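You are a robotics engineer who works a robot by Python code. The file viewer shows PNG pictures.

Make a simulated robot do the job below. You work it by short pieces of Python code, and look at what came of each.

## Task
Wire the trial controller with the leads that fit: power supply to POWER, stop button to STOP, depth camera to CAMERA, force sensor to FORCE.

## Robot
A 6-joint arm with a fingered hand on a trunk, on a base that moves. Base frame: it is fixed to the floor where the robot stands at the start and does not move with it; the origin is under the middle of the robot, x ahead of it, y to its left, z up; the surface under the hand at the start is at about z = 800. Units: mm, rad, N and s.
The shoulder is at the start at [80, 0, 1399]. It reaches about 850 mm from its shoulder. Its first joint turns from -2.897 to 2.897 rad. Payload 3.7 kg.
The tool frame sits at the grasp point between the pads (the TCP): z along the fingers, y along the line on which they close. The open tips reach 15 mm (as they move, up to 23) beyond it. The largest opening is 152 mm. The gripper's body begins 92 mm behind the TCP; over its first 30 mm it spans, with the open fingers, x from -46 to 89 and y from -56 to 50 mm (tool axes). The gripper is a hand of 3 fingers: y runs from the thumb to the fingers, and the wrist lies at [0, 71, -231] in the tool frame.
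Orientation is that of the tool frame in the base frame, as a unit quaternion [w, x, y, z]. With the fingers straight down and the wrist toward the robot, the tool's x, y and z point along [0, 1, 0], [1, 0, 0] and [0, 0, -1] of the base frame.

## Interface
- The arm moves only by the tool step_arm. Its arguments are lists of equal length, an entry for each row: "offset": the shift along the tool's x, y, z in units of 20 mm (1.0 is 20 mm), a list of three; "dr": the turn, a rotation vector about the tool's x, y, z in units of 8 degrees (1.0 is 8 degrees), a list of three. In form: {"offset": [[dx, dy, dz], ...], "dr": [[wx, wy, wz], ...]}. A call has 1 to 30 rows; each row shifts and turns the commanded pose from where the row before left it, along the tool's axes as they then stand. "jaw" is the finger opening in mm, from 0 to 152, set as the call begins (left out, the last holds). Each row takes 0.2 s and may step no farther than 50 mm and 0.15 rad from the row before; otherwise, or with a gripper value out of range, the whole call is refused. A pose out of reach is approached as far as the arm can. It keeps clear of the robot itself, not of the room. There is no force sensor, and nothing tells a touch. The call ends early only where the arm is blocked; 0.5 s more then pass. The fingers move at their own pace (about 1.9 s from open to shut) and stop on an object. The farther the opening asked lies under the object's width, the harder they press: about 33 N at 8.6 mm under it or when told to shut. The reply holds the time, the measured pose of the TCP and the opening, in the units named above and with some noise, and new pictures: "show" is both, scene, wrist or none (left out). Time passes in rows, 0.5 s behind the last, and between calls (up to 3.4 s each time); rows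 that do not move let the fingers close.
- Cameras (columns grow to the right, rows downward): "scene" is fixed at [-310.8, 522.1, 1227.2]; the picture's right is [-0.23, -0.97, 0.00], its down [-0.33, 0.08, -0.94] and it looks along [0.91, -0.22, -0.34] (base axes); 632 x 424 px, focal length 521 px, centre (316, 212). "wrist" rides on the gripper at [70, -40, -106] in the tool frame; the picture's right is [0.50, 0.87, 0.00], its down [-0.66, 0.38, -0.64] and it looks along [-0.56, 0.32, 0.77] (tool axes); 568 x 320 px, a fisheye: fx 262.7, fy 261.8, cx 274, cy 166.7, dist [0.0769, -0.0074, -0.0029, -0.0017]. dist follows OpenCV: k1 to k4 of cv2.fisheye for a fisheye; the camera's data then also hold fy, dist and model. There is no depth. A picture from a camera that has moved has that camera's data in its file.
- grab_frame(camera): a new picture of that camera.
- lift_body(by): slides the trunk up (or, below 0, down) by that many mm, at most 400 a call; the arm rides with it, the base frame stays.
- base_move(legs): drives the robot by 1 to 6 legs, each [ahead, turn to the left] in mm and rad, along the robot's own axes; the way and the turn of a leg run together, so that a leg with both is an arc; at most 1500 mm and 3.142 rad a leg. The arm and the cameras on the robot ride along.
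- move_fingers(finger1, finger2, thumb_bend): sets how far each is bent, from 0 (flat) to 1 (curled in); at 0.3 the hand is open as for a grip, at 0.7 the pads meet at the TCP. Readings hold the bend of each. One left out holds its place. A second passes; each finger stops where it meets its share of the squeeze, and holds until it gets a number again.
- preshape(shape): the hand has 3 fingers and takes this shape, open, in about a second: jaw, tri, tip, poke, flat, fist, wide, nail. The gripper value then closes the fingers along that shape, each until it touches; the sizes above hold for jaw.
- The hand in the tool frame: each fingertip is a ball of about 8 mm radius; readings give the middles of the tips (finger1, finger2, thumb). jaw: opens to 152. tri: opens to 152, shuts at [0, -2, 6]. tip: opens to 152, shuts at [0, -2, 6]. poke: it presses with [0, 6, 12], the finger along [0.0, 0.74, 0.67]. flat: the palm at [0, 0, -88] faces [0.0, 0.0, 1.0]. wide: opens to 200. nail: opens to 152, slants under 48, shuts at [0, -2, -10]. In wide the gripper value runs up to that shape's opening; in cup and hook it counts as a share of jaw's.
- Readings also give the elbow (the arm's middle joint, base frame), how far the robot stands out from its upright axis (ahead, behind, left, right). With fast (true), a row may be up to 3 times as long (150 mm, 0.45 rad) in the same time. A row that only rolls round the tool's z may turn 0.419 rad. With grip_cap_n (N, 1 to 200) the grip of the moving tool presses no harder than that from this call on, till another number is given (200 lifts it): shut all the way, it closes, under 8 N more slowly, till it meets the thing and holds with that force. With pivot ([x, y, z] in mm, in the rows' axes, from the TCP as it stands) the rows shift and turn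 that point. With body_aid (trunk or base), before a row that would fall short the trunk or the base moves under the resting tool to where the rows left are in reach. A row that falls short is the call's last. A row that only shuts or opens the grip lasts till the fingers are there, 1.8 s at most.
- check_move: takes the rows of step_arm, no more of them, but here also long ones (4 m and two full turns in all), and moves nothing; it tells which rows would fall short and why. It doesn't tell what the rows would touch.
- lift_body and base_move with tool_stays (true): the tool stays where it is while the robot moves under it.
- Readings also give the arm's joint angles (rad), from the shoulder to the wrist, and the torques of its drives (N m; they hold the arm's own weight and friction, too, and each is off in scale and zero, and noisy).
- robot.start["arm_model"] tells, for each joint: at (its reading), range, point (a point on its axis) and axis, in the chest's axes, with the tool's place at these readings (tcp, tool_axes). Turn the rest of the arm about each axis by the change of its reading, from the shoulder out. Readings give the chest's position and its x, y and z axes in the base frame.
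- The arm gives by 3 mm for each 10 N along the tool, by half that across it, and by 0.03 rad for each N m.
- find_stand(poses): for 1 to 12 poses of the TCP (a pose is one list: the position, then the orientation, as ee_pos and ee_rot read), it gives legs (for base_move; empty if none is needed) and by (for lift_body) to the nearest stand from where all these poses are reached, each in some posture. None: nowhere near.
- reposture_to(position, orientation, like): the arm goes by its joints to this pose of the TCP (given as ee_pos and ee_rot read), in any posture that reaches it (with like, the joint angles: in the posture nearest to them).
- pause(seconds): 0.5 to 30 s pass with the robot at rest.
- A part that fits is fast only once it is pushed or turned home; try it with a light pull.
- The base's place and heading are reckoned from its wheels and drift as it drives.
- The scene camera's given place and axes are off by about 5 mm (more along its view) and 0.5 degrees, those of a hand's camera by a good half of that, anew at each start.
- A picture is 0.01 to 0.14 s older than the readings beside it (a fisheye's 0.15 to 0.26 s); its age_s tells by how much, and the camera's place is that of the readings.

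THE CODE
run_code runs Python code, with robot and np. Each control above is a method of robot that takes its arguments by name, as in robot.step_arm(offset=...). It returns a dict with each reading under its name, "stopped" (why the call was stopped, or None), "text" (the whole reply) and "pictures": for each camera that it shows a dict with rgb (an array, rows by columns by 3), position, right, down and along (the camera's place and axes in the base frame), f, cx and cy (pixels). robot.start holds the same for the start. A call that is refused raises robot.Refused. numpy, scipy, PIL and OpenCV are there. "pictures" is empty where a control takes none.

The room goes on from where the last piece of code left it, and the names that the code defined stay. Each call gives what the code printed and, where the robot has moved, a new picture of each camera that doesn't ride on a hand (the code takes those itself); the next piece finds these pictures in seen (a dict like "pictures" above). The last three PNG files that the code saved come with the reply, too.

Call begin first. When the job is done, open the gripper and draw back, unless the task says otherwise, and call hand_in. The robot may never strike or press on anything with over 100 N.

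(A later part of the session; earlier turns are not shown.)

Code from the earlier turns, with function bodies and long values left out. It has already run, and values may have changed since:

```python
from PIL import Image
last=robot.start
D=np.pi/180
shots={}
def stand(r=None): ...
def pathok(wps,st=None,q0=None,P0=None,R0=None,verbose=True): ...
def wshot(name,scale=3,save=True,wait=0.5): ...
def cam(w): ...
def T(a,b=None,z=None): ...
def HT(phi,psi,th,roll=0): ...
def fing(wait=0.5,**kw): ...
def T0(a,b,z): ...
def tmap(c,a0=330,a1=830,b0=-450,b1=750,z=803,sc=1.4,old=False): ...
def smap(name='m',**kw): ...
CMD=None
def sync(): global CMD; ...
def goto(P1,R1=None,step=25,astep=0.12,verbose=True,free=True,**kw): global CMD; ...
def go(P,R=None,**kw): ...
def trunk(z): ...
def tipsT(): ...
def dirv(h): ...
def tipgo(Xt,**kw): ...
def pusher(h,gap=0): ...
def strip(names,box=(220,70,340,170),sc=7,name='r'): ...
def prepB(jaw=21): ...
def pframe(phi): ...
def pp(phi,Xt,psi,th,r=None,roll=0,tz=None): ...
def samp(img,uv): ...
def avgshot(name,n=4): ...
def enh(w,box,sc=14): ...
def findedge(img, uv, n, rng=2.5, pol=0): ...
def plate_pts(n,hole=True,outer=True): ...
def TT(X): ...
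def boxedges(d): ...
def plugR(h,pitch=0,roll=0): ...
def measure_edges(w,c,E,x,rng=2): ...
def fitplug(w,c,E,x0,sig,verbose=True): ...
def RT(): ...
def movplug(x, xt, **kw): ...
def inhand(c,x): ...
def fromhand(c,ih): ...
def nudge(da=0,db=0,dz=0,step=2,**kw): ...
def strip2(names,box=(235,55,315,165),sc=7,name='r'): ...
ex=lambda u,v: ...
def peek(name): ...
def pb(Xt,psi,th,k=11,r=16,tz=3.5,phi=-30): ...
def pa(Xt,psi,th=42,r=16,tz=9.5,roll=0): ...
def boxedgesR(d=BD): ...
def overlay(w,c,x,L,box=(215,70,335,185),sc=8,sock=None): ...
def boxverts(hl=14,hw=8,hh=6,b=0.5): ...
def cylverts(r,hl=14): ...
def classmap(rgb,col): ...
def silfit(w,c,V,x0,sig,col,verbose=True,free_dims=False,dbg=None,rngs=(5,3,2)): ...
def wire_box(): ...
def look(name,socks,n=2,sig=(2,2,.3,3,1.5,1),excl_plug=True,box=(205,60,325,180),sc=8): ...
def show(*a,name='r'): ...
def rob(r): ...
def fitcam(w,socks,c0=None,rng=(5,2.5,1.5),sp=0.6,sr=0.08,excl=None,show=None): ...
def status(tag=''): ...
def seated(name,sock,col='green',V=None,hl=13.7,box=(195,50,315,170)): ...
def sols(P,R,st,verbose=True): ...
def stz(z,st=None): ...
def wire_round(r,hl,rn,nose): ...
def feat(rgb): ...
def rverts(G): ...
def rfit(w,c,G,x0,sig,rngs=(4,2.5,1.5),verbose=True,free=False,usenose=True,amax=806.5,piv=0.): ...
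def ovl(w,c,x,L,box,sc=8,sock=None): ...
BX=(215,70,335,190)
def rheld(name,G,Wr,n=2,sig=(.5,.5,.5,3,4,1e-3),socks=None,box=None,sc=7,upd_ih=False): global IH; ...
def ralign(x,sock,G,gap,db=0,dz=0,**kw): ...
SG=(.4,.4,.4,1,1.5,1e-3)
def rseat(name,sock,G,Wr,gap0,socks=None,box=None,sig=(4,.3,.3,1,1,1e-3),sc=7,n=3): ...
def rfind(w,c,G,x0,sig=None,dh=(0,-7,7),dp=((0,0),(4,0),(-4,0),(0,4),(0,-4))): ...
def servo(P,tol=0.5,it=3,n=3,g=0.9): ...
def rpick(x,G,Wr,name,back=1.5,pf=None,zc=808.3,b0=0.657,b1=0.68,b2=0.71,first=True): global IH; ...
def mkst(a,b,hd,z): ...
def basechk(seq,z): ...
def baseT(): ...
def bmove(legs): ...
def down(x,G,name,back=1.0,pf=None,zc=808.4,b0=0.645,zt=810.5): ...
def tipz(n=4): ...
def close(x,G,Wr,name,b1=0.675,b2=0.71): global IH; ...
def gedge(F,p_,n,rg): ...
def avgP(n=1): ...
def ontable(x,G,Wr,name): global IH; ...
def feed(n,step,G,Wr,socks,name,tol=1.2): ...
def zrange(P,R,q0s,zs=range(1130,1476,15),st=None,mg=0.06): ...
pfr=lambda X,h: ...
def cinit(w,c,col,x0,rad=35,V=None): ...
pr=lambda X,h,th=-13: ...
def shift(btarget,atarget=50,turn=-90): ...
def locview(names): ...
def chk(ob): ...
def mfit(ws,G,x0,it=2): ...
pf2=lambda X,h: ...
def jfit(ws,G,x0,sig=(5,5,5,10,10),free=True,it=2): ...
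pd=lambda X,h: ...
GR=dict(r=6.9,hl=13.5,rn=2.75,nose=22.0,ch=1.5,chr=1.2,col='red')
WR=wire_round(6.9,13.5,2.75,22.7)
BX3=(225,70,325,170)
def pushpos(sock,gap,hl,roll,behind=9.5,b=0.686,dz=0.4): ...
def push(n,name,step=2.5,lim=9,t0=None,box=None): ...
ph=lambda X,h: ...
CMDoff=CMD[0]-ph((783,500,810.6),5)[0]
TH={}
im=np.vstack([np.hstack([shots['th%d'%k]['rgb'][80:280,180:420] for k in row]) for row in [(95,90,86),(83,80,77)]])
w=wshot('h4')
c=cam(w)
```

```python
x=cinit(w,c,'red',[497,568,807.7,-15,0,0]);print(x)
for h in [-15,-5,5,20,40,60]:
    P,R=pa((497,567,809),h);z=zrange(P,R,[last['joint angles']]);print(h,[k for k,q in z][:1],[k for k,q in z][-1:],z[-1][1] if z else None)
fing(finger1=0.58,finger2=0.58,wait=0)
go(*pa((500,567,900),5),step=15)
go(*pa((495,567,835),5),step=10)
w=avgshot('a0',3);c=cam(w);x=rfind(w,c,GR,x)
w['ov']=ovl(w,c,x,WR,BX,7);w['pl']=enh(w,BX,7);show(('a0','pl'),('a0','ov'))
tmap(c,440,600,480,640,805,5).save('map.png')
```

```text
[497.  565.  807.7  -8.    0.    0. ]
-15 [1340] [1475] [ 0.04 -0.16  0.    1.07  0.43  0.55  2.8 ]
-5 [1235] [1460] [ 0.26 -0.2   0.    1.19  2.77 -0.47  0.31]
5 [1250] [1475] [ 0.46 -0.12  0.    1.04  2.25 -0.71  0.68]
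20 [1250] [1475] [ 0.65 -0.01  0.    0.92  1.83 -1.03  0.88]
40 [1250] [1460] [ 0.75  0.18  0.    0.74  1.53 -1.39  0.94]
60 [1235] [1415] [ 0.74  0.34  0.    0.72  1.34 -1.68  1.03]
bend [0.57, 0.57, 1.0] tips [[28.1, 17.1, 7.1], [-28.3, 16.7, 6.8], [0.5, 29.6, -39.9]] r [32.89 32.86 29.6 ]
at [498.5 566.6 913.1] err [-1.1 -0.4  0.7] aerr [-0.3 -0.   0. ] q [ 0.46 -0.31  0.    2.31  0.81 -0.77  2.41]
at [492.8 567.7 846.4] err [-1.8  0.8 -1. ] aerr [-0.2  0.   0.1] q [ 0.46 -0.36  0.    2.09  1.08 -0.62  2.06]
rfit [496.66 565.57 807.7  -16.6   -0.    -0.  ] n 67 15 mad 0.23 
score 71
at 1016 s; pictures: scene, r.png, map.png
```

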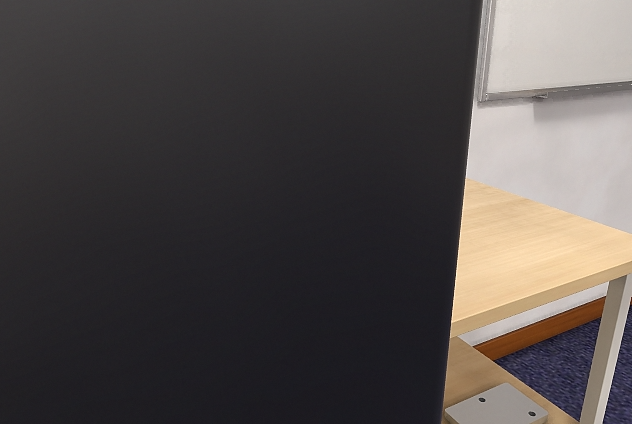

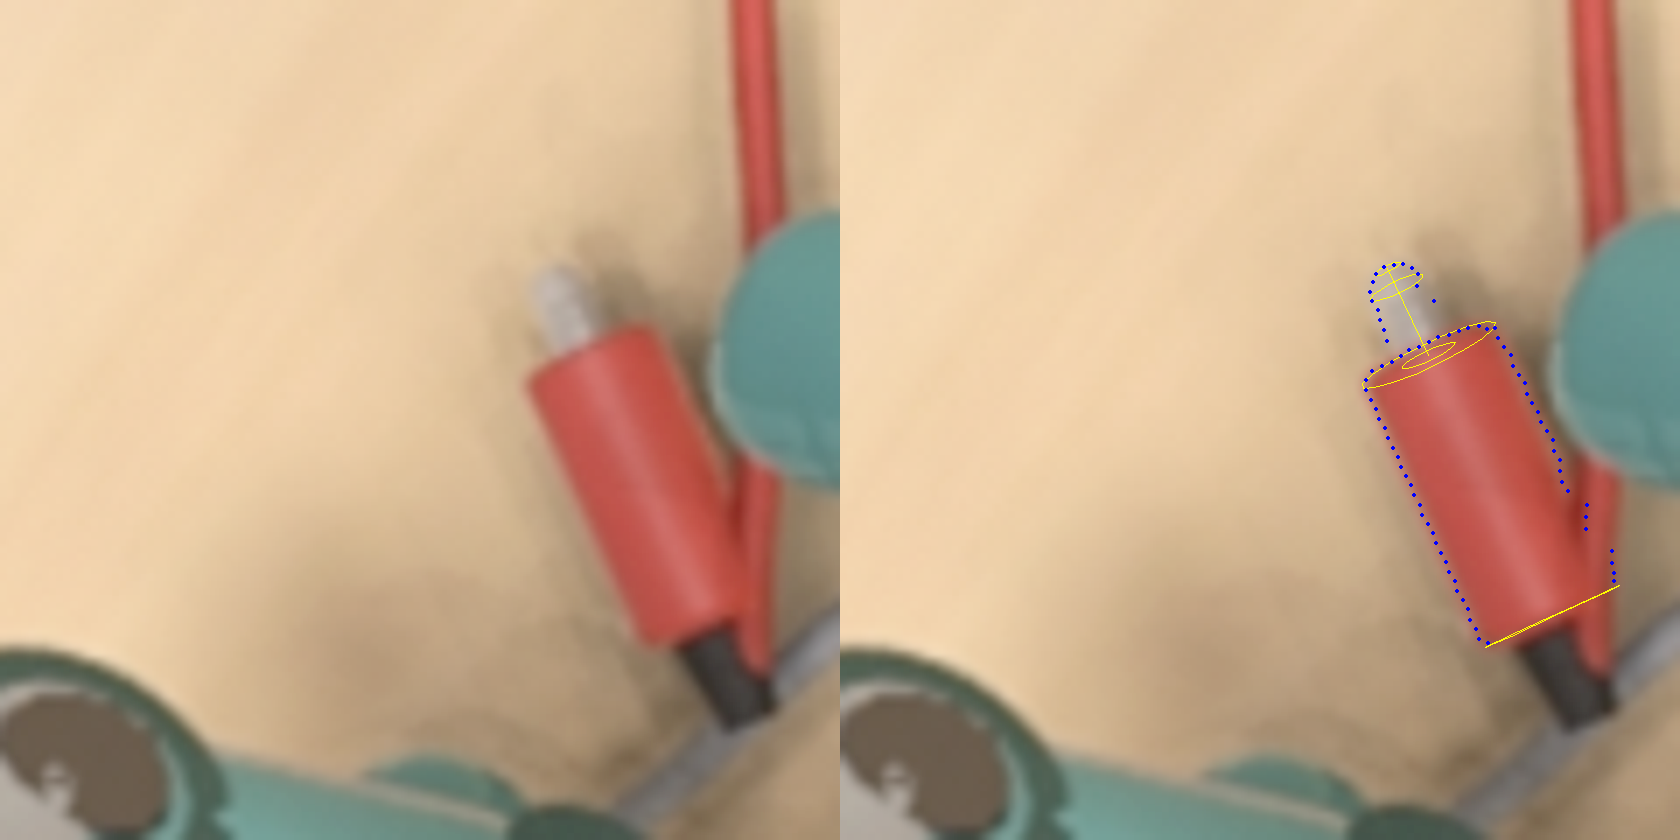

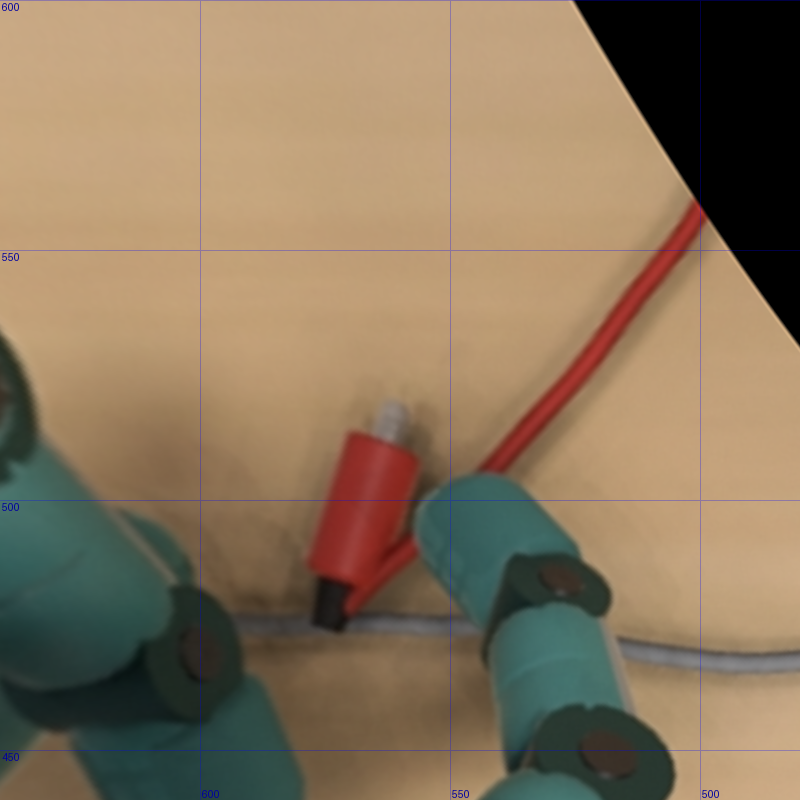

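```python
fing(finger1=0.62,finger2=0.62,wait=0)
def pf1(X,h,th=40,k=0):
    R=HT(270,h,th,0);return T(X)-R@np.array(last['fingertips'][k]),R
go(*pf1((519,547,822),8),step=6)
print(servo(pf1((519,547,822),8)[0],it=2));status()
nudge(dz=-10.5,step=3);status()
w=avgshot('a1',2);w['pl']=enh(w,BX,7)
off=CMD[0]-pf1((519,547,811.5),8)[0]
for ang,rr in [(-18,44),(-5,43),(10,43),(25,43),(38,43)]:
    P,R=pf1((475+rr*np.cos(ang*D),572+rr*np.sin(ang*D),811.5),8+max(0,ang)*0.4)
    go(P+off,R,step=4,free=False,verbose=False);status()
w=avgshot('a2',2);w['pl']=enh(w,BX,7);show(('a1','pl'),('a2','pl'))
tmap(cam(w),440,600,500,660,805,5).save('map.png')
```

```text
bend [0.62, 0.62, 1.0] tips [[19.2, 12.8, 7.0], [-19.6, 12.3, 5.9], [0.5, 29.6, -39.9]] r [23.08 23.14 29.6 ]
at [522.  567.1 835.4] err [ 0.4  0.4 -0.2] aerr [ 0.2  0.1 -0. ] q [ 0.44 -0.26  0.    2.    1.05 -0.67  2.1 ]
[-0.4   0.53  0.09]
 tcp [520.6 567.  835.5] cmd [520.8 566.7 836.1] tips [518.2 547.3 821.8 512.3 585.7 823.2] tq [-0.76, 4.55, 1.14, 8.28, 0.53, 0.24, 0.01]
 tcp [520.7 567.5 825.2] cmd [520.8 566.7 825.6] tips [518.1 547.8 811.5 512.3 586.2 812.8] tq [-0.49, 5.0, 1.64, 8.0, 0.65, 0.3, -0.06]
 tcp [519.8 578.8 824.4] cmd [518.6 578.1 825.6] tips [517.2 559.1 810.8 511.5 597.4 812. ] tq [-0.47, 4.29, 1.51, 8.25, 0.55, 0.24, -0.03]
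 tcp [520.6 588.5 825.9] cmd [519.6 587.9 825.6] tips [518.1 568.8 812.2 512.2 607.2 813.5] tq [-0.97, 3.97, 1.35, 8.14, 0.45, 0.34, 0.01]
 tcp [518.3 599.5 825.6] cmd [517.7 599.3 825.6] tips [516.8 578.5 813.1 508.7 617.5 813.2] tq [-0.3, 4.99, 1.5, 8.34, 0.52, 0.23, 0.0]
 tcp [513.8 612.3 824.5] cmd [512.4 611.2 824.5] tips [516.3 591.6 810.7 502.5 629.2 812. ] tq [-0.66, 4.25, 1.24, 7.76, 0.6, 0.11, 0.08]
 tcp [503.9 618.8 826.2] cmd [503.6 618.8 825.8] tips [508.4 598.4 812.4 491.  634.6 813.8] tq [-0.23, 4.67, 1.62, 8.24, 0.74, 0.08, 0.0]
at 1029 s; pictures: scene, r.png, map.png
```

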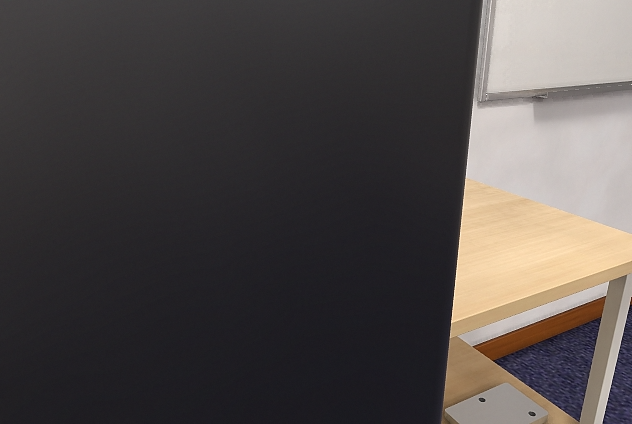

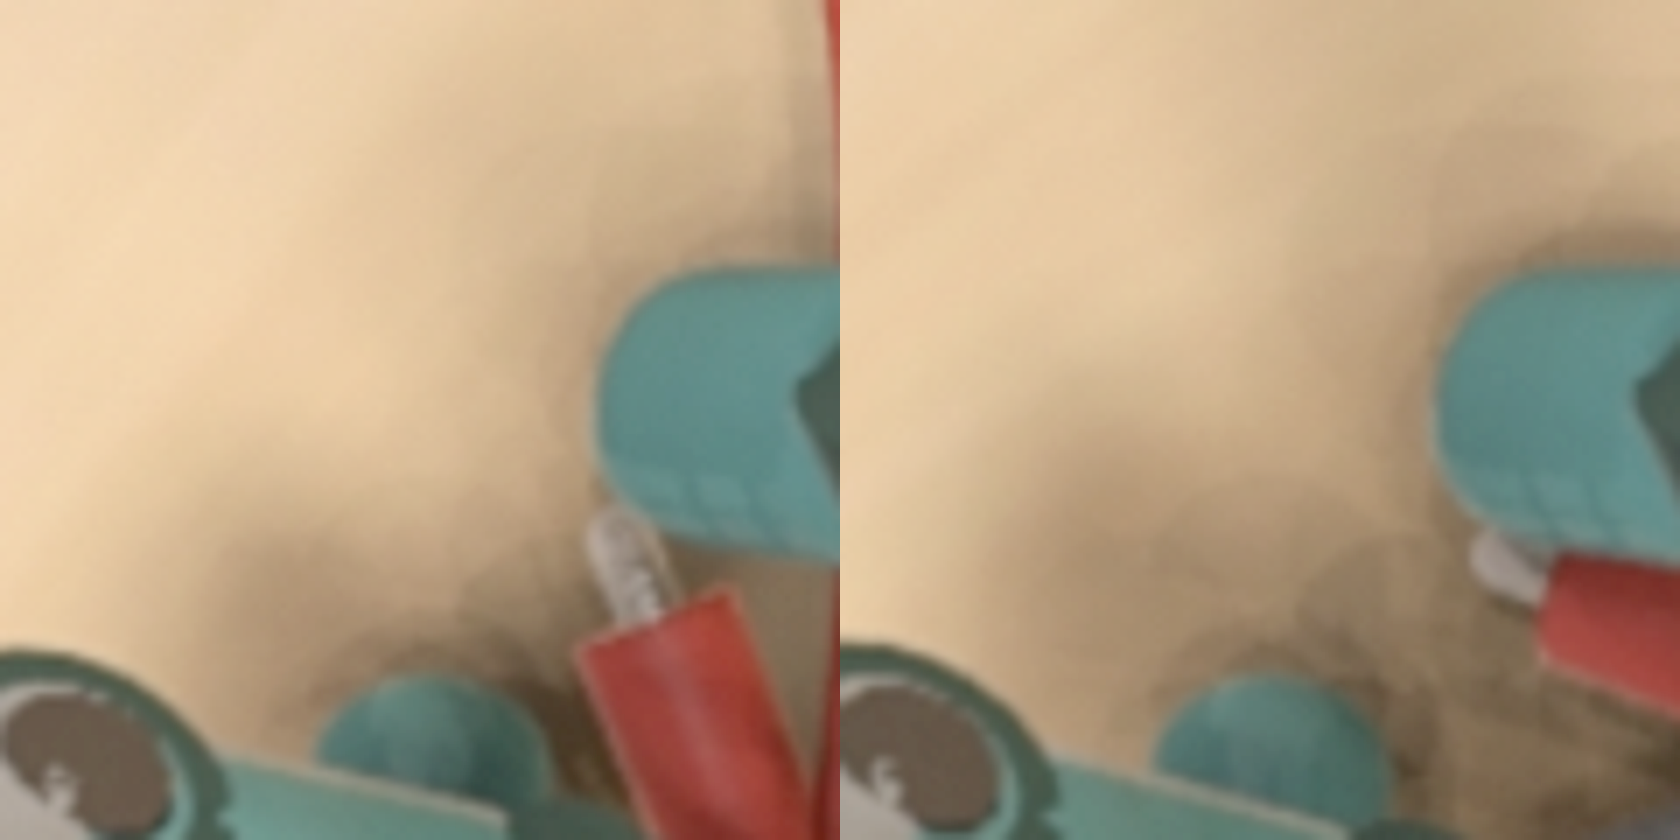

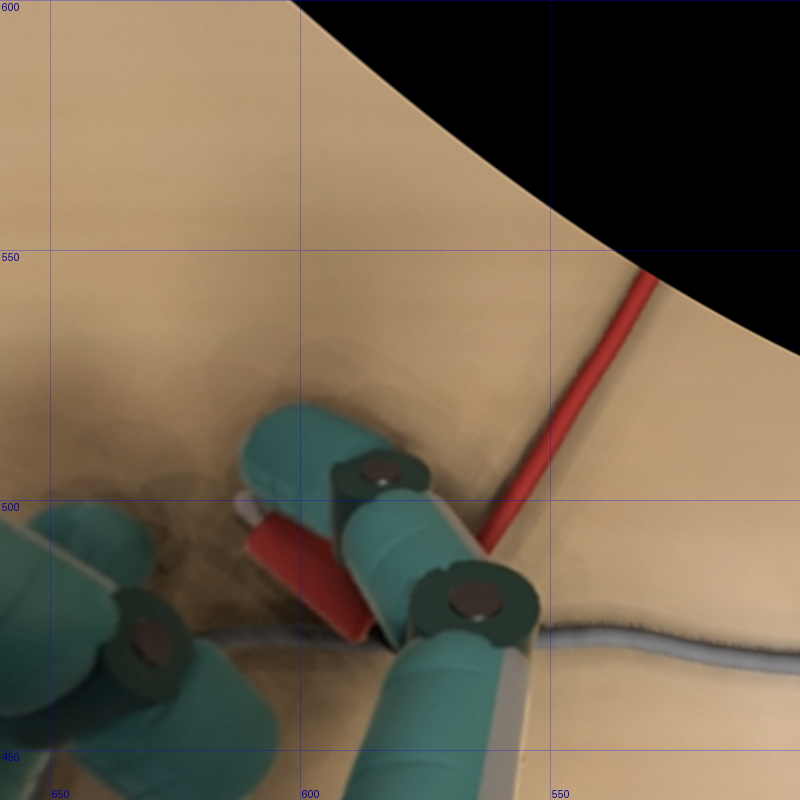

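```python
nudge(da=3,db=-3,dz=2);nudge(dz=28,step=8)
fing(finger1=0.705,finger2=0.705,wait=0)
pp=lambda X,h:pa(X,h,th=30,r=9,tz=6)
go(*pp((520,543,830),55),step=10)
w=wshot('h5');c=cam(w)
tmap(c,440,640,460,660,803,4).save('map.png');status()
pathok([pp((520,543,813),55),pp((560,640,813),35)])
```

```text
bend [0.7, 0.69, 1.0] tips [[7.9, 5.5, 6.0], [-8.4, 4.1, 6.2], [0.0, 30.4, -41.3]] r [ 9.63  9.35 30.4 ]
at [522.  543.6 837. ] err [ 1.4 -0.1 -0.4] aerr [0.3 0.1 0.1] q [ 0.68  0.22  0.    1.61  1.25 -1.71  1.79]
 tcp [521.8 543.9 837.1] cmd [520.9 543.7 837.3] tips [527.3 538.  829.1 514.7 548.4 829.7] tq [-0.68, 11.29, 1.46, 6.83, 0.88, 0.05, -0.04]
  q [ 0.67  0.21  0.    1.55  1.24 -1.69  1.74] worst 0.0 margin 0.31 jump 0.03 elbow [212. 562. 969.] min 969
  q [ 0.3   0.01  0.    1.81  1.   -1.07  2.09] worst 0.0 margin 0.31 jump 0.11 elbow [165. 616. 954.] min 954
at 1035 s; pictures: scene, h5.png, map.png
```

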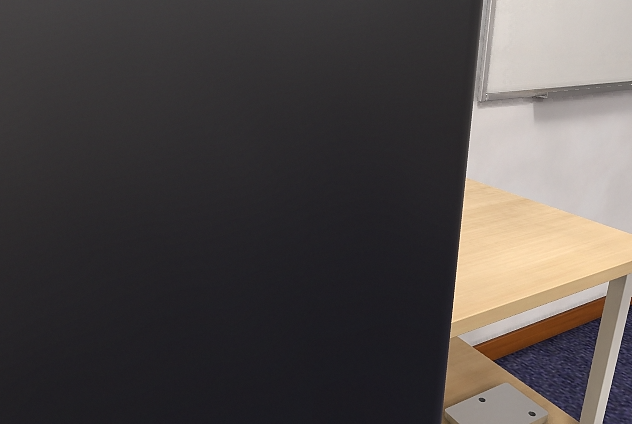

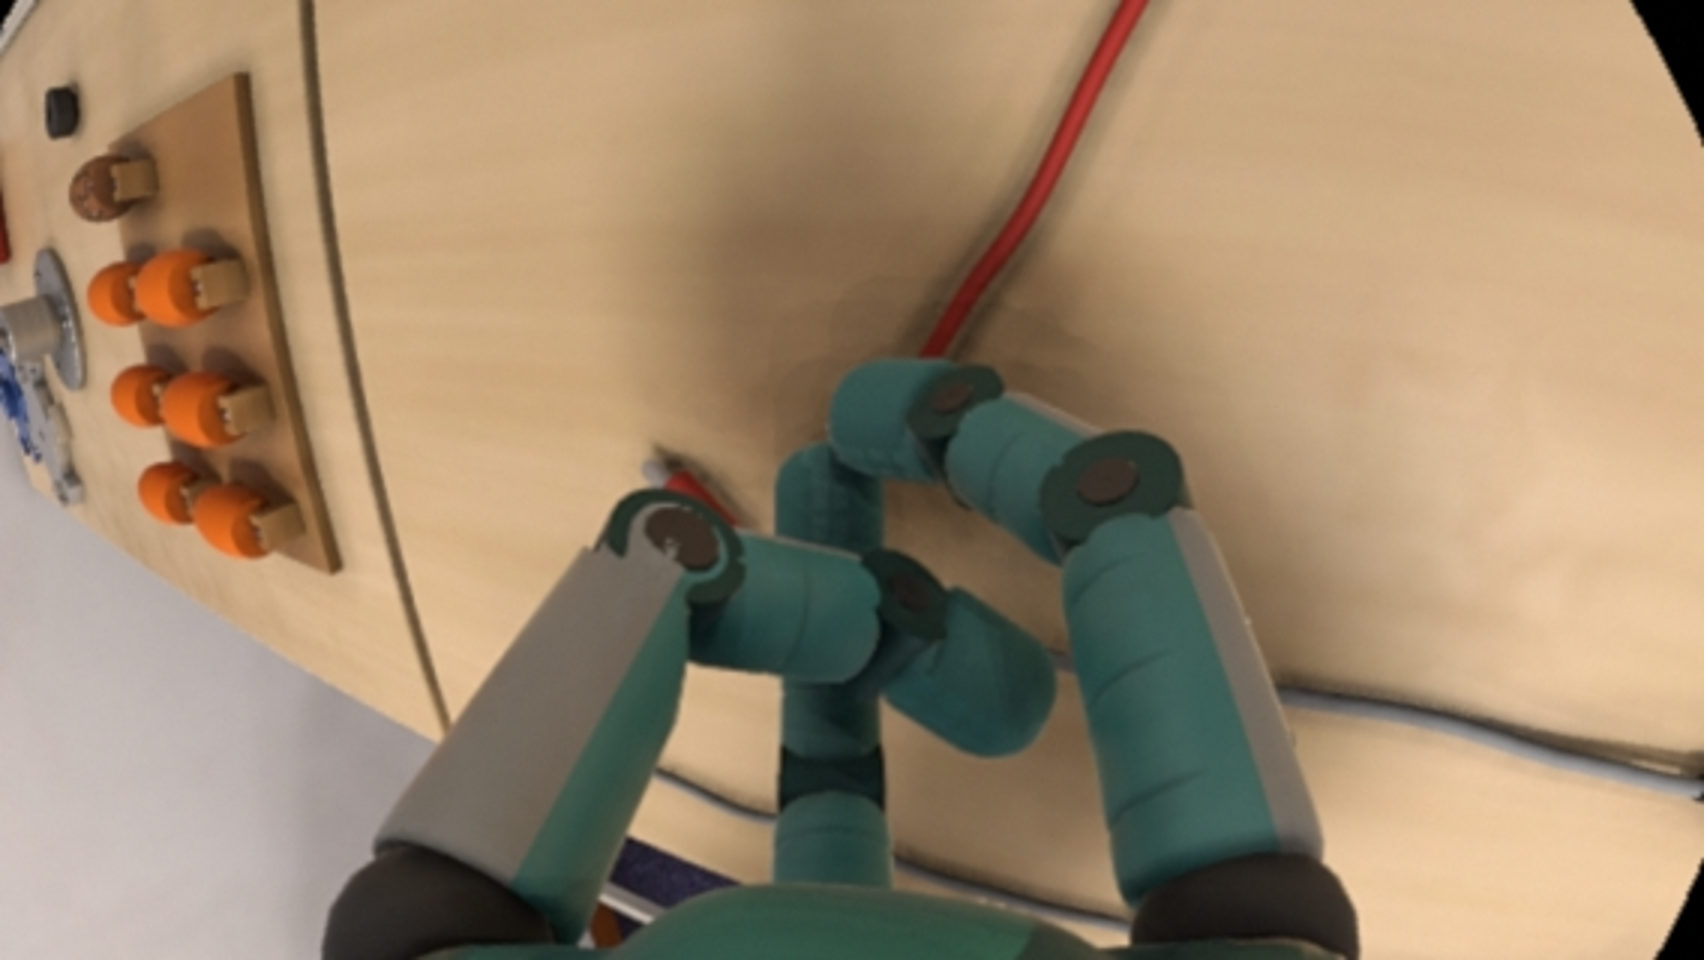

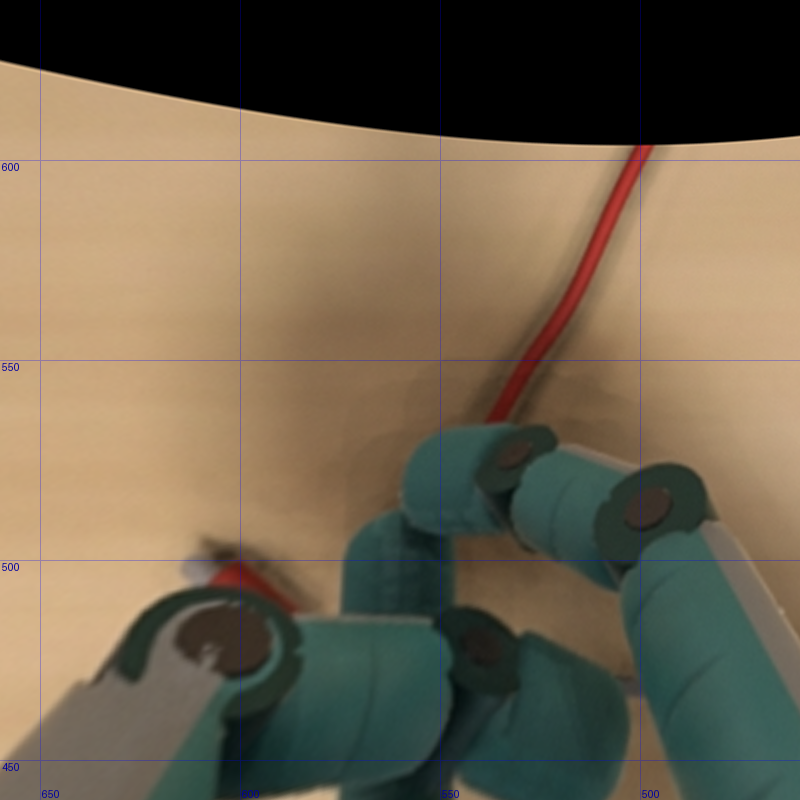

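```python
nudge(dz=-12,step=4);status()
nudge(dz=-4.5,step=2);status()
off=CMD[0]-pp((520,543,813),55)[0];print(off)
for X,h in [((540,570,813),48),((555,605,813),40),((562,640,813),32)]:
    P,R=pp(X,h);go(P+off,R,step=8,free=False,verbose=False);status()
nudge(dz=25,step=8)
fing(finger1=0.58,finger2=0.58,wait=0)
go(*pa((560,640,930),25,th=35),step=15)
w=wshot('h6');c=cam(w)
tmap(c,420,800,380,780,803,2.4).save('map.png')
```

```text
tcp [521.7 544.1 824.6] cmd [520.9 543.7 825.3] tips [527.1 538.1 816.6 514.5 548.6 817.2] tq [-0.62, 11.64, 1.5, 7.16, 0.85, 0.04, 0.01]
 tcp [521.6 543.  820.9] cmd [520.9 543.7 820.8] tips [527.  537.  812.9 514.4 547.5 813.5] tq [-0.46, 11.93, 1.61, 6.92, 0.8, 0.02, -0.04]
[0.36 0.06 0.39]
 tcp [540.5 570.7 821.3] cmd [541.  570.6 820.8] tips [545.2 564.1 813.3 533.9 576.  813.9] tq [-0.73, 11.54, 1.67, 7.27, 0.91, 0.1, -0.08]
 tcp [554.9 605.7 820.8] cmd [556.  605.5 820.8] tips [558.6 598.5 812.8 549.2 611.8 813.4] tq [-0.34, 9.07, 1.45, 7.55, 0.85, 0.22, -0.04]
 tcp [563.4 641.  820.3] cmd [563.1 640.4 820.8] tips [566.1 633.3 812.3 559.5 646.3 812.8] tq [-0.98, 8.34, 1.53, 7.54, 0.65, 0.31, -0.09]
bend [0.57, 0.57, 1.0] tips [[27.5, 16.3, 6.0], [-28.2, 16.5, 6.3], [-0.5, 30.0, -40.6]] r [31.97 32.67 30.  ]
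at [560.6 640.1 941.5] err [-0.4 -0.3 -0.9] aerr [ 0.1  0.2 -0.1] q [ 0.26  0.02  0.    2.23  0.75 -1.14  2.57]
at 1046 s; pictures: scene, h6.png, map.png
```

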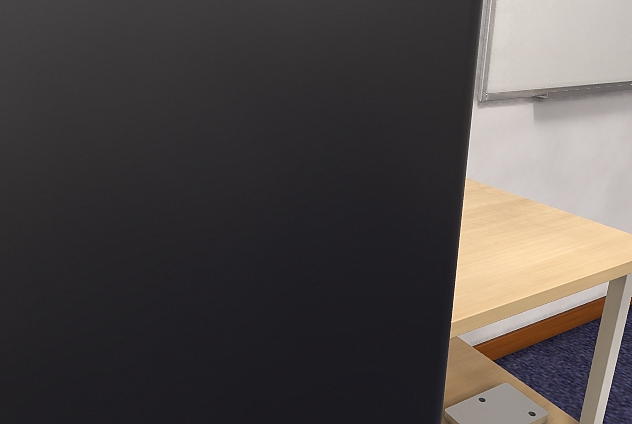

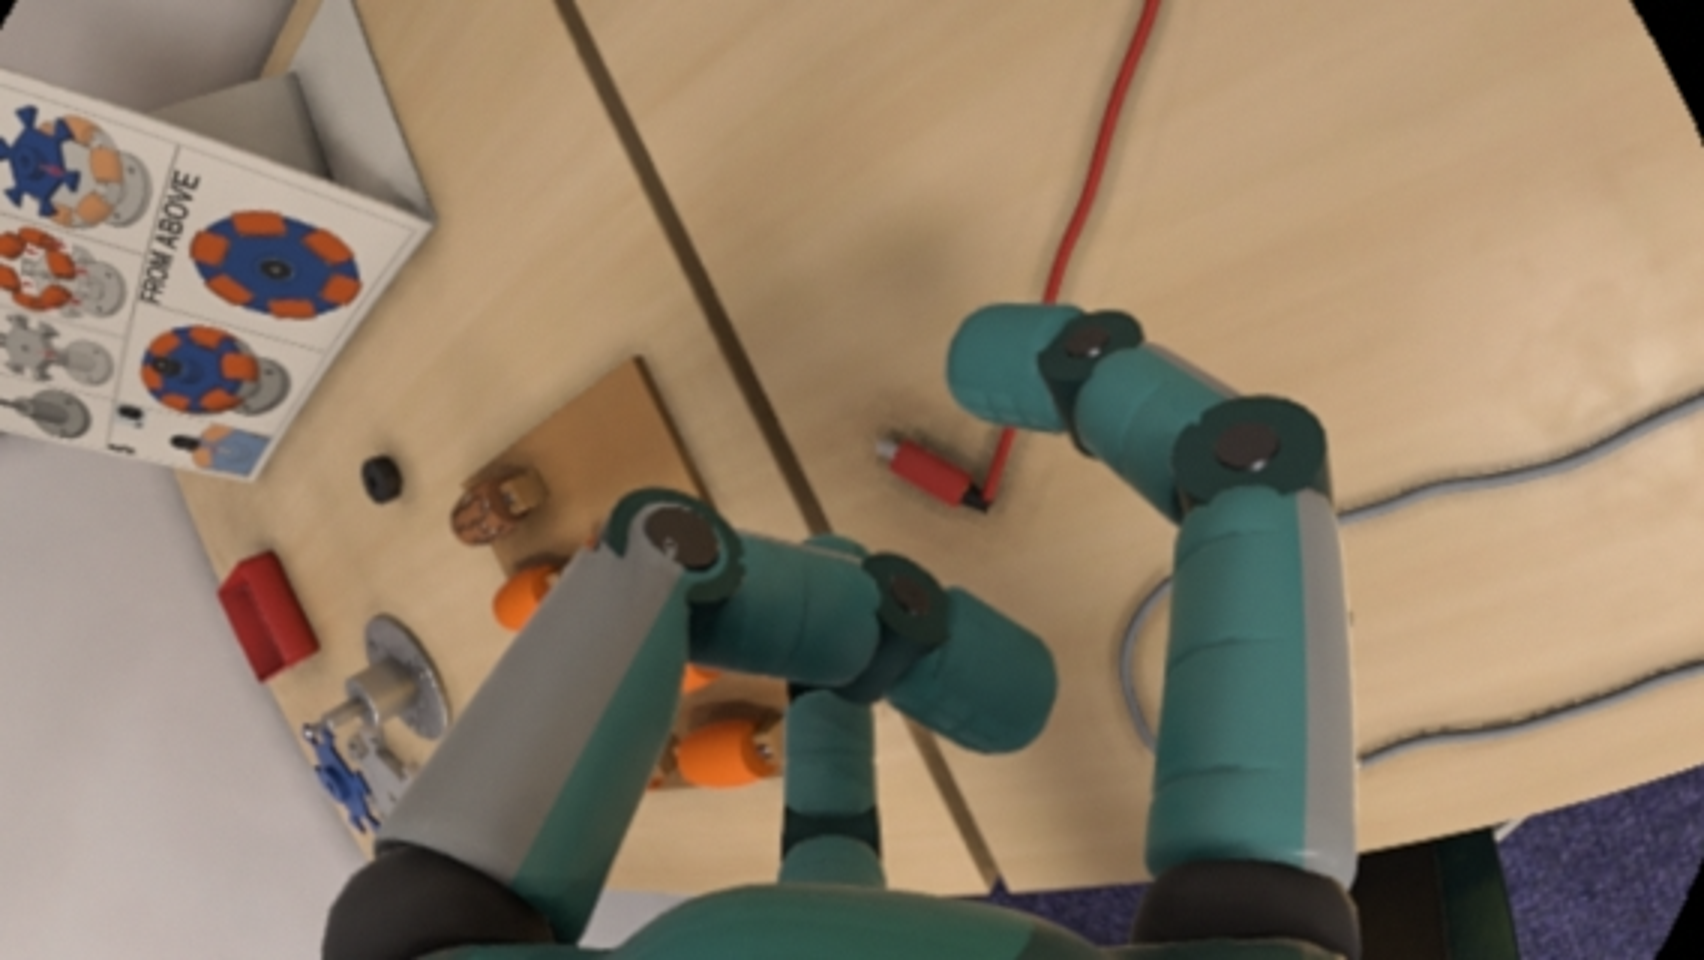

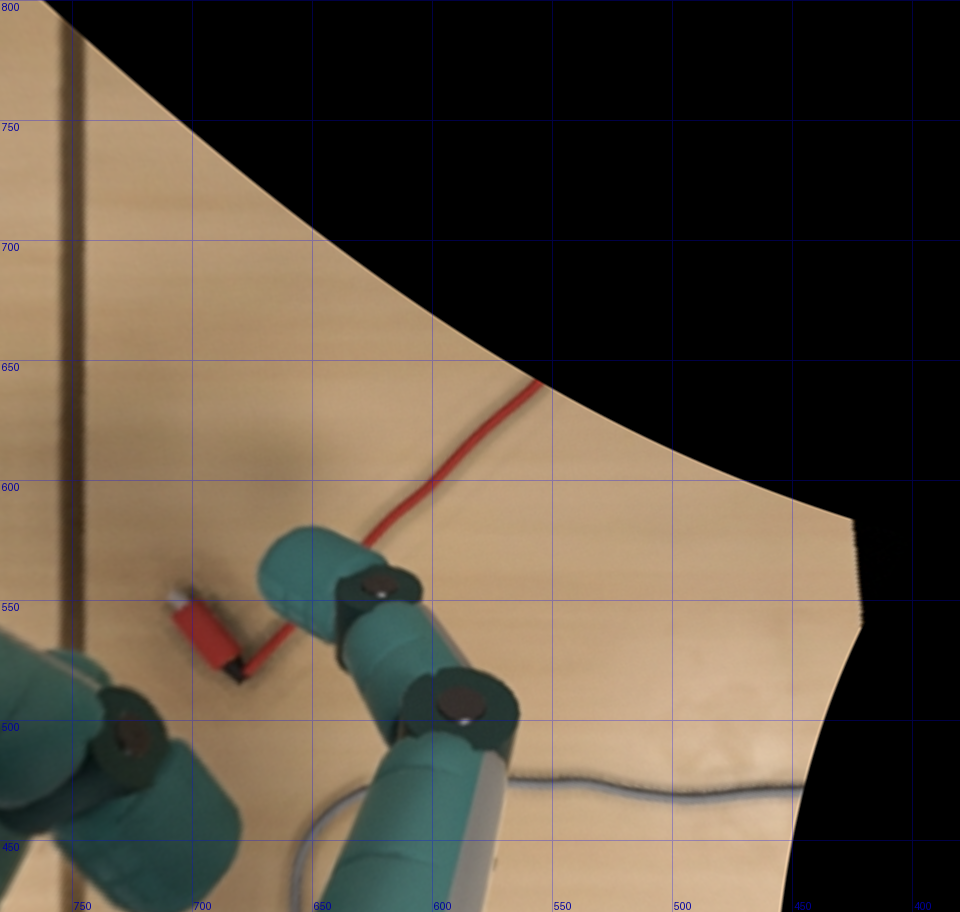

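```python
x=cinit(w,c,'red',[536,693,807.7,42,0,0]);print(x)
pathok([pa((536,693,835),42),pa((536,693,809),42),pa((640,700,845),25),pa((730,660,845),10),pa((760,575,840),0,roll=0)])
go(*pa((534,691,835),42),step=10)
w=avgshot('a0',3);c=cam(w);x=rfind(w,c,GR,x)
w['ov']=ovl(w,c,x,WR,BX,7);w['pl']=enh(w,BX,7);show(('a0','pl'),('a0','ov'))
print(trunk,stand())
for rl in [-10,-5,0,5]:
    print('roll',rl);pathok([pa((730,660,845),10,roll=rl),pa((770,575,839),0,roll=rl),pa((800,575,839),0,roll=rl)])
```

```text
[536.  691.  807.7  40.    0.    0. ]
  q [ 0.29 -0.1   0.    1.88  1.29 -1.07  1.89] worst 0.0 margin 0.38 jump 0.1 elbow [129. 627. 952.] min 952
  q [ 0.29 -0.1   0.    1.78  1.34 -1.04  1.78] worst 0.0 margin 0.38 jump 0.1 elbow [128. 628. 952.] min 952
  q [ 0.05  0.08  0.    1.72  0.95 -0.6   2.21] worst 0.0 margin 0.38 jump 0.1 elbow [190. 625. 958.] min 952
  q [ 0.02  0.3   0.    1.42  0.58 -0.34  2.56] worst 0.1 margin 0.38 jump 0.1 elbow [262. 626. 979.] min 952
  q [ 0.13  0.4   0.    1.24  0.54 -0.24  2.6 ] worst 0.1 margin 0.38 jump 0.1 elbow [291. 607. 994.] min 952
at [533.8 690.9 846.1] err [ 0.1  0.2 -1.3] aerr [-0.1 -0.2 -0.4] q [ 0.3  -0.11  0.    1.88  1.3  -1.06  1.88]
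rfit [536.6  692.06 807.7   39.58  -0.     0.  ] n 70 15 mad 0.16 
score 79
<function trunk at 0x7fe84eb5fec0> (-125.3, 623.3, np.float64(0.26261219327860863), 1295.1)
roll -10
  q [-0.04  0.29  0.    1.43  0.35 -0.3   2.62] worst 0.1 margin 0.38 jump 0.15 elbow [258. 634. 978.] min 952
  q [ 0.07  0.42  0.    1.19  0.24 -0.18  2.73] worst 0.1 margin 0.28 jump 0.15 elbow [300. 616. 998.] min 952
  q [ 0.07  0.54  0.    0.99  0.38 -0.1   2.58] worst 0.1 margin 0.28 jump 0.15 elbow [ 333.  615. 1020.] min 952
roll -5
  q [-0.01  0.29  0.    1.42  0.47 -0.32  2.59] worst 0.1 margin 0.42 jump 0.13 elbow [260. 630. 978.] min 952
  q [ 0.1   0.43  0.    1.19  0.42 -0.2   2.63] worst 0.1 margin 0.37 jump 0.13 elbow [301. 611. 999.] min 952
  q [ 0.09  0.54  0.    0.99  0.65 -0.12  2.4 ] worst 0.1 margin 0.37 jump 0.15 elbow [ 334.  610. 1021.] min 952
roll 0
  q [ 0.02  0.3   0.    1.42  0.58 -0.34  2.56] worst 0.1 margin 0.44 jump 0.11 elbow [262. 626. 979.] min 952
  q [ 0.13  0.43  0.    1.18  0.59 -0.22  2.55] worst 0.1 margin 0.44 jump 0.11 elbow [ 302.  607. 1000.] min 952
  q [ 0.12  0.55  0.    0.98  0.85 -0.15  2.28] worst 0.1 margin 0.44 jump 0.18 elbow [ 334.  604. 1022.] min 952
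roll 5
  q [ 0.05  0.3   0.    1.4   0.69 -0.36  2.54] worst 0.1 margin 0.46 jump 0.09 elbow [264. 622. 980.] min 952
  q [ 0.15  0.44  0.    1.17  0.74 -0.24  2.48] worst 0.1 margin 0.46 jump 0.09 elbow [ 303.  602. 1001.] min 952
  q [ 0.14  0.55  0.    0.97  1.03 -0.17  2.19] worst 0.1 margin 0.46 jump 0.19 elbow [ 336.  599. 1023.] min 952
at 1049 s; pictures: scene, r.png
```

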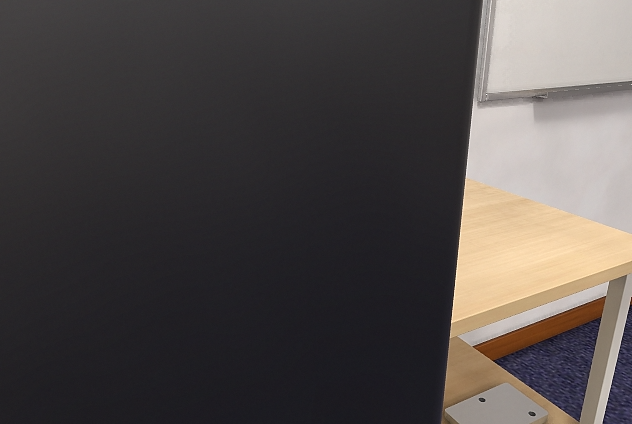

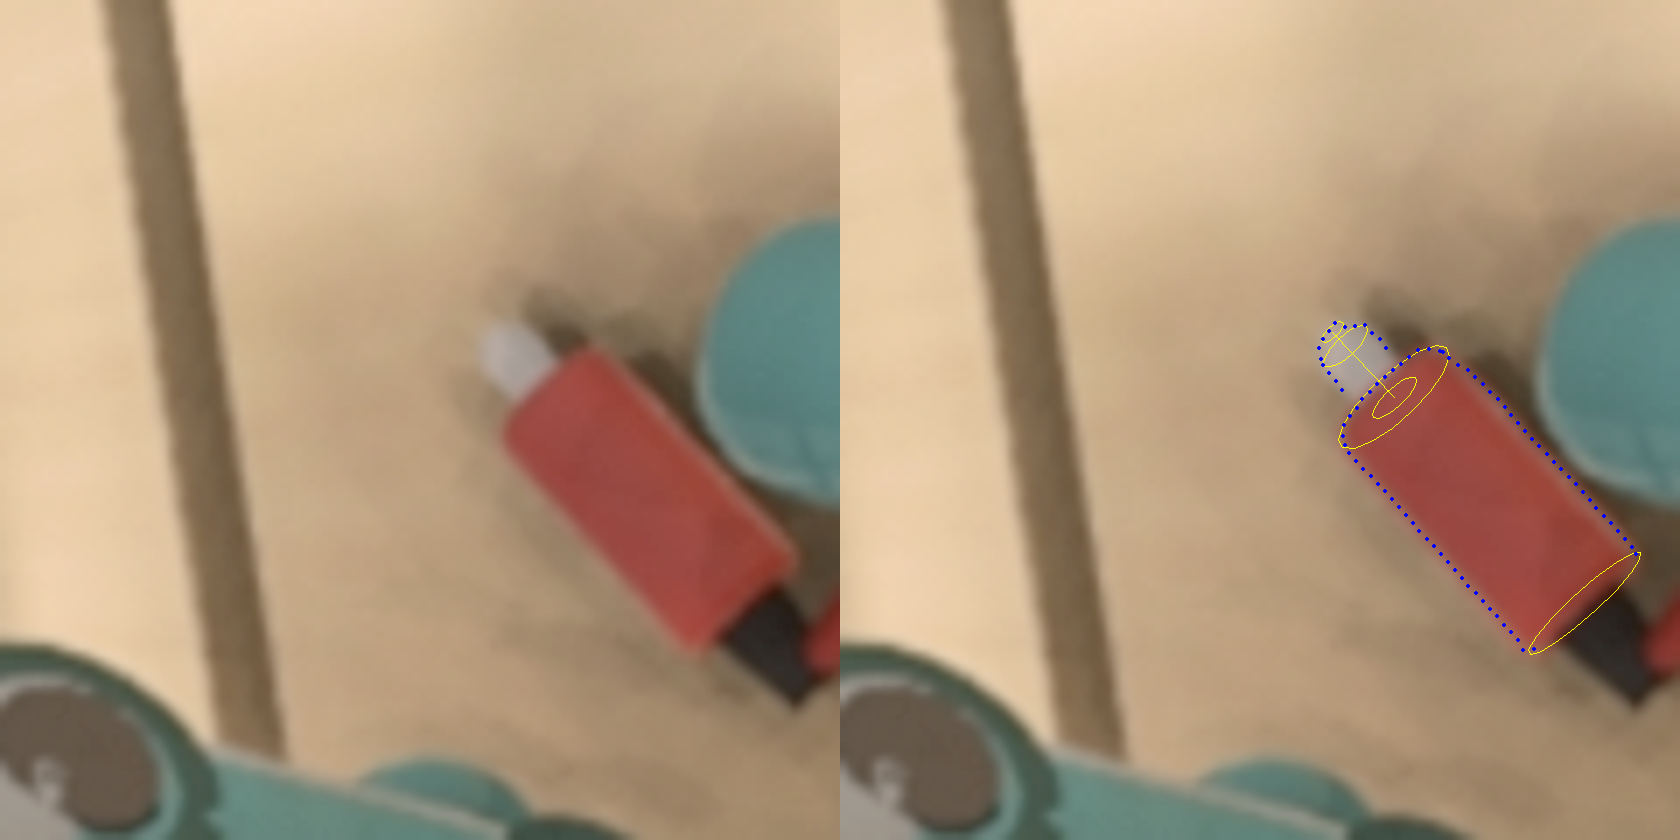

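```python
x=down(x,GR,'a1',back=3,zc=808.2,b0=0.65)
w=avgshot('a1b',2);w['pl']=enh(w,BX,7)
show(('a1b','pl'))
```

```text
bend [0.62, 0.62, 1.0] tips [[19.9, 11.7, 6.1], [-19.7, 11.9, 5.9], [-0.5, 30.0, -40.6]] r [23.08 23.02 30.  ]
rfit [535.8  691.3  807.7   40.11  -0.     0.  ] n 77 16 mad 0.21 
servo [ 0.2 -0.7  0.1]
bend [0.65, 0.65, 1.0] tips [[15.9, 9.2, 6.5], [-14.4, 9.4, 6.0], [-0.5, 30.0, -40.6]] r [18.37 17.2  30.  ]
err [ 1.  -0.3  0.6]
 tcp [534.2 688.8 821.2] cmd [532.9 688.9 820.9] tips [541.5 675.7 810.5 522.7 698.  810.5] tq [-0.56, 6.98, 1.42, 7.88, 0.71, 0.06, -0.05]
at 1057 s; pictures: scene, r.png
```

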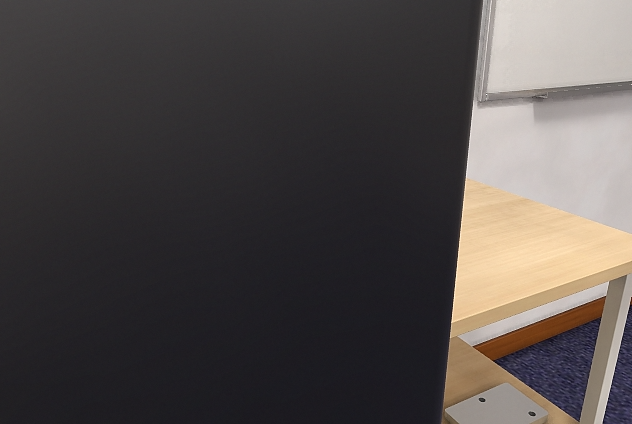

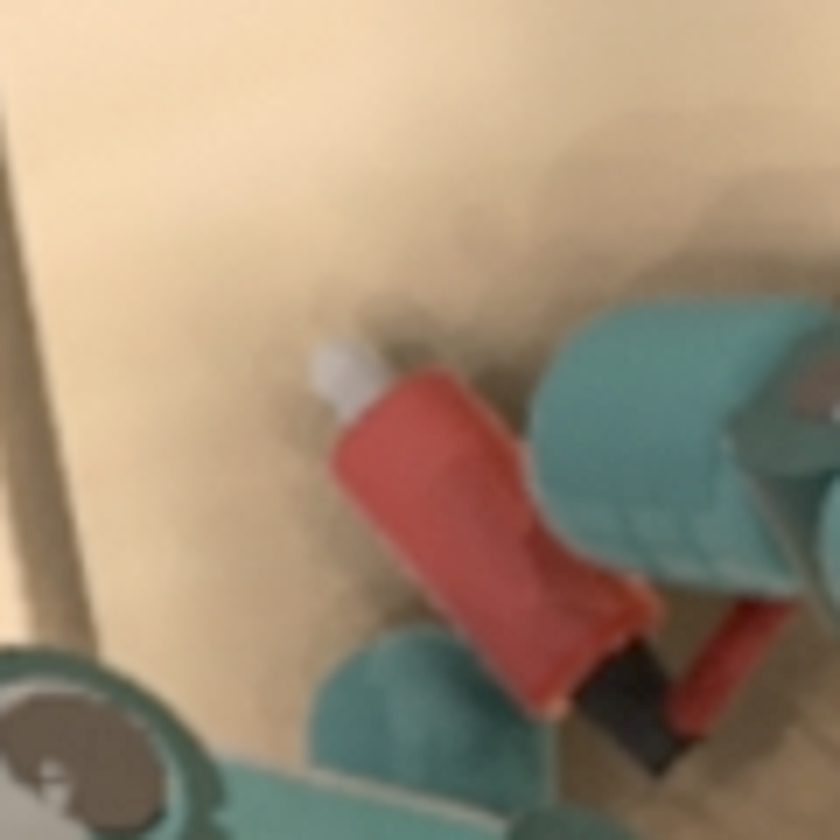

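```python
fing(finger1=0.68,finger2=0.68,wait=0)
w,c,x=ontable(x,GR,WR,'a2')
nudge(dz=9,step=4)
w,c,x=rheld('a3',GR,WR,n=1)
go(*pa((620,700,835),30),step=20,verbose=False,free=False)
go(*pa((700,680,845),15),step=20,verbose=False,free=False)
go(*pa((745,620,845),5),step=20,verbose=False,free=False)
go(*pa((768,575,839.5),0),step=12,verbose=False,free=False)
w,c,x=rheld('a4',GR,WR,socks=['ps'],box=BX3,sig=SG)
show(('a2','ov'),('a4','ov'))
Image.fromarray(w['rgb']).resize((1136,640),Image.BICUBIC).save('full.png')
```

```text
bend [0.67, 0.67, 1.0] tips [[12.2, 7.3, 7.0], [-11.8, 6.9, 6.9], [-0.5, 30.0, -40.6]] r [14.22 13.67 30.  ]
rfit [539.28 690.35 807.7   34.99  -0.     0.  ] n 38 18 mad 0.2 
score 49
a3 rigid [538.1 690.3 816.5  35.1   0.1] fit [538.1 690.5 816.2  36.4  -1. ] tips [ 12.2   7.3   7.  -11.8   6.9   6.9] tq [-0.83, 7.31, 1.54, 7.8]
a4 rigid [772.7 573.7 839.2  -4.7   0.1] fit [772.7 573.8 839.1  -5.    0.5] tips [ 10.8   7.5   7.5 -11.8   6.9   6.9] tq [-0.76, 17.06, 1.29, 8.44]
   cam (25, 0.38, array([-0.02,  0.12,  0.18])) tip-socket [-12.02  -2.78   0.48] body [-34.63  -0.79   0.28]
Traceback (most recent call last):
  File "code202", line 10, in <module>
    show(('a2','ov'),('a4','ov'))
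    ~~~~^^^^^^^^^^^^^^^^^^^^^^^^^
  File "code66", line 25, in show
    def show(*a,name='r'): Image.fromarray(np.hstack([shots[k][f] for k,f in a])).save(name+'.png')
                                           ~~~~~~~~~^^^^^^^^^^^^^^^^^^^^^^^^^^^^
ValueError: all the input array dimensions except for the concatenation axis must match exactly, but along dimension 0, the array at index 0 has size 840 and the array at index 1 has size 700
at 1066 s; pictures: scene
```

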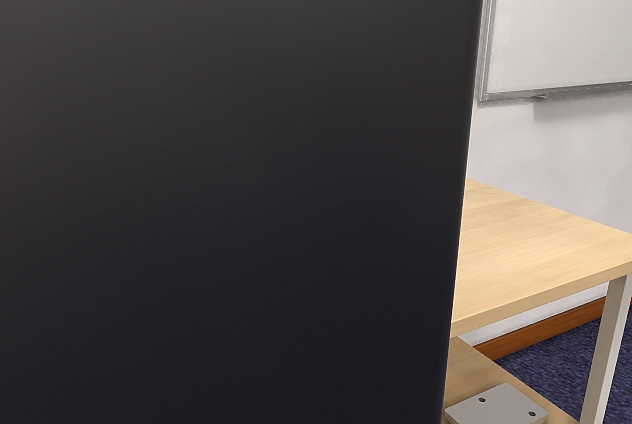

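```python
def show(*a,name='r'):
    L=[shots[k][f] for k,f in a];H=max(i.shape[0] for i in L)
    Image.fromarray(np.hstack([np.pad(i,((0,H-i.shape[0]),(0,0),(0,0))) for i in L])).save(name+'.png')
IH=inhand(c,x)
ralign(x,'ps',GR,3.0,0,0.3,verbose=False)
w,c,x=rheld('a5',GR,WR,socks=['ps'],box=BX3,sig=SG)
show(('a4','ov'),('a5','ov'))
Image.fromarray(w['rgb']).resize((1136,640),Image.BICUBIC).save('full.png')
```

```text
a5 rigid [781.1 574.5 838.6   0.2  -0.1] fit [780.9 574.7 838.5   0.2  -1.3] tips [ 10.8   7.5   7.5 -11.8   6.9   6.9] tq [-0.9, 17.32, 1.77, 8.34]
   cam (23, 0.38, array([-0.06, -0.04, -0.02])) tip-socket [-3.67  0.12 -0.84] body [-26.36   0.06  -0.32]
at 1068 s; pictures: scene, r.png, full.png
```

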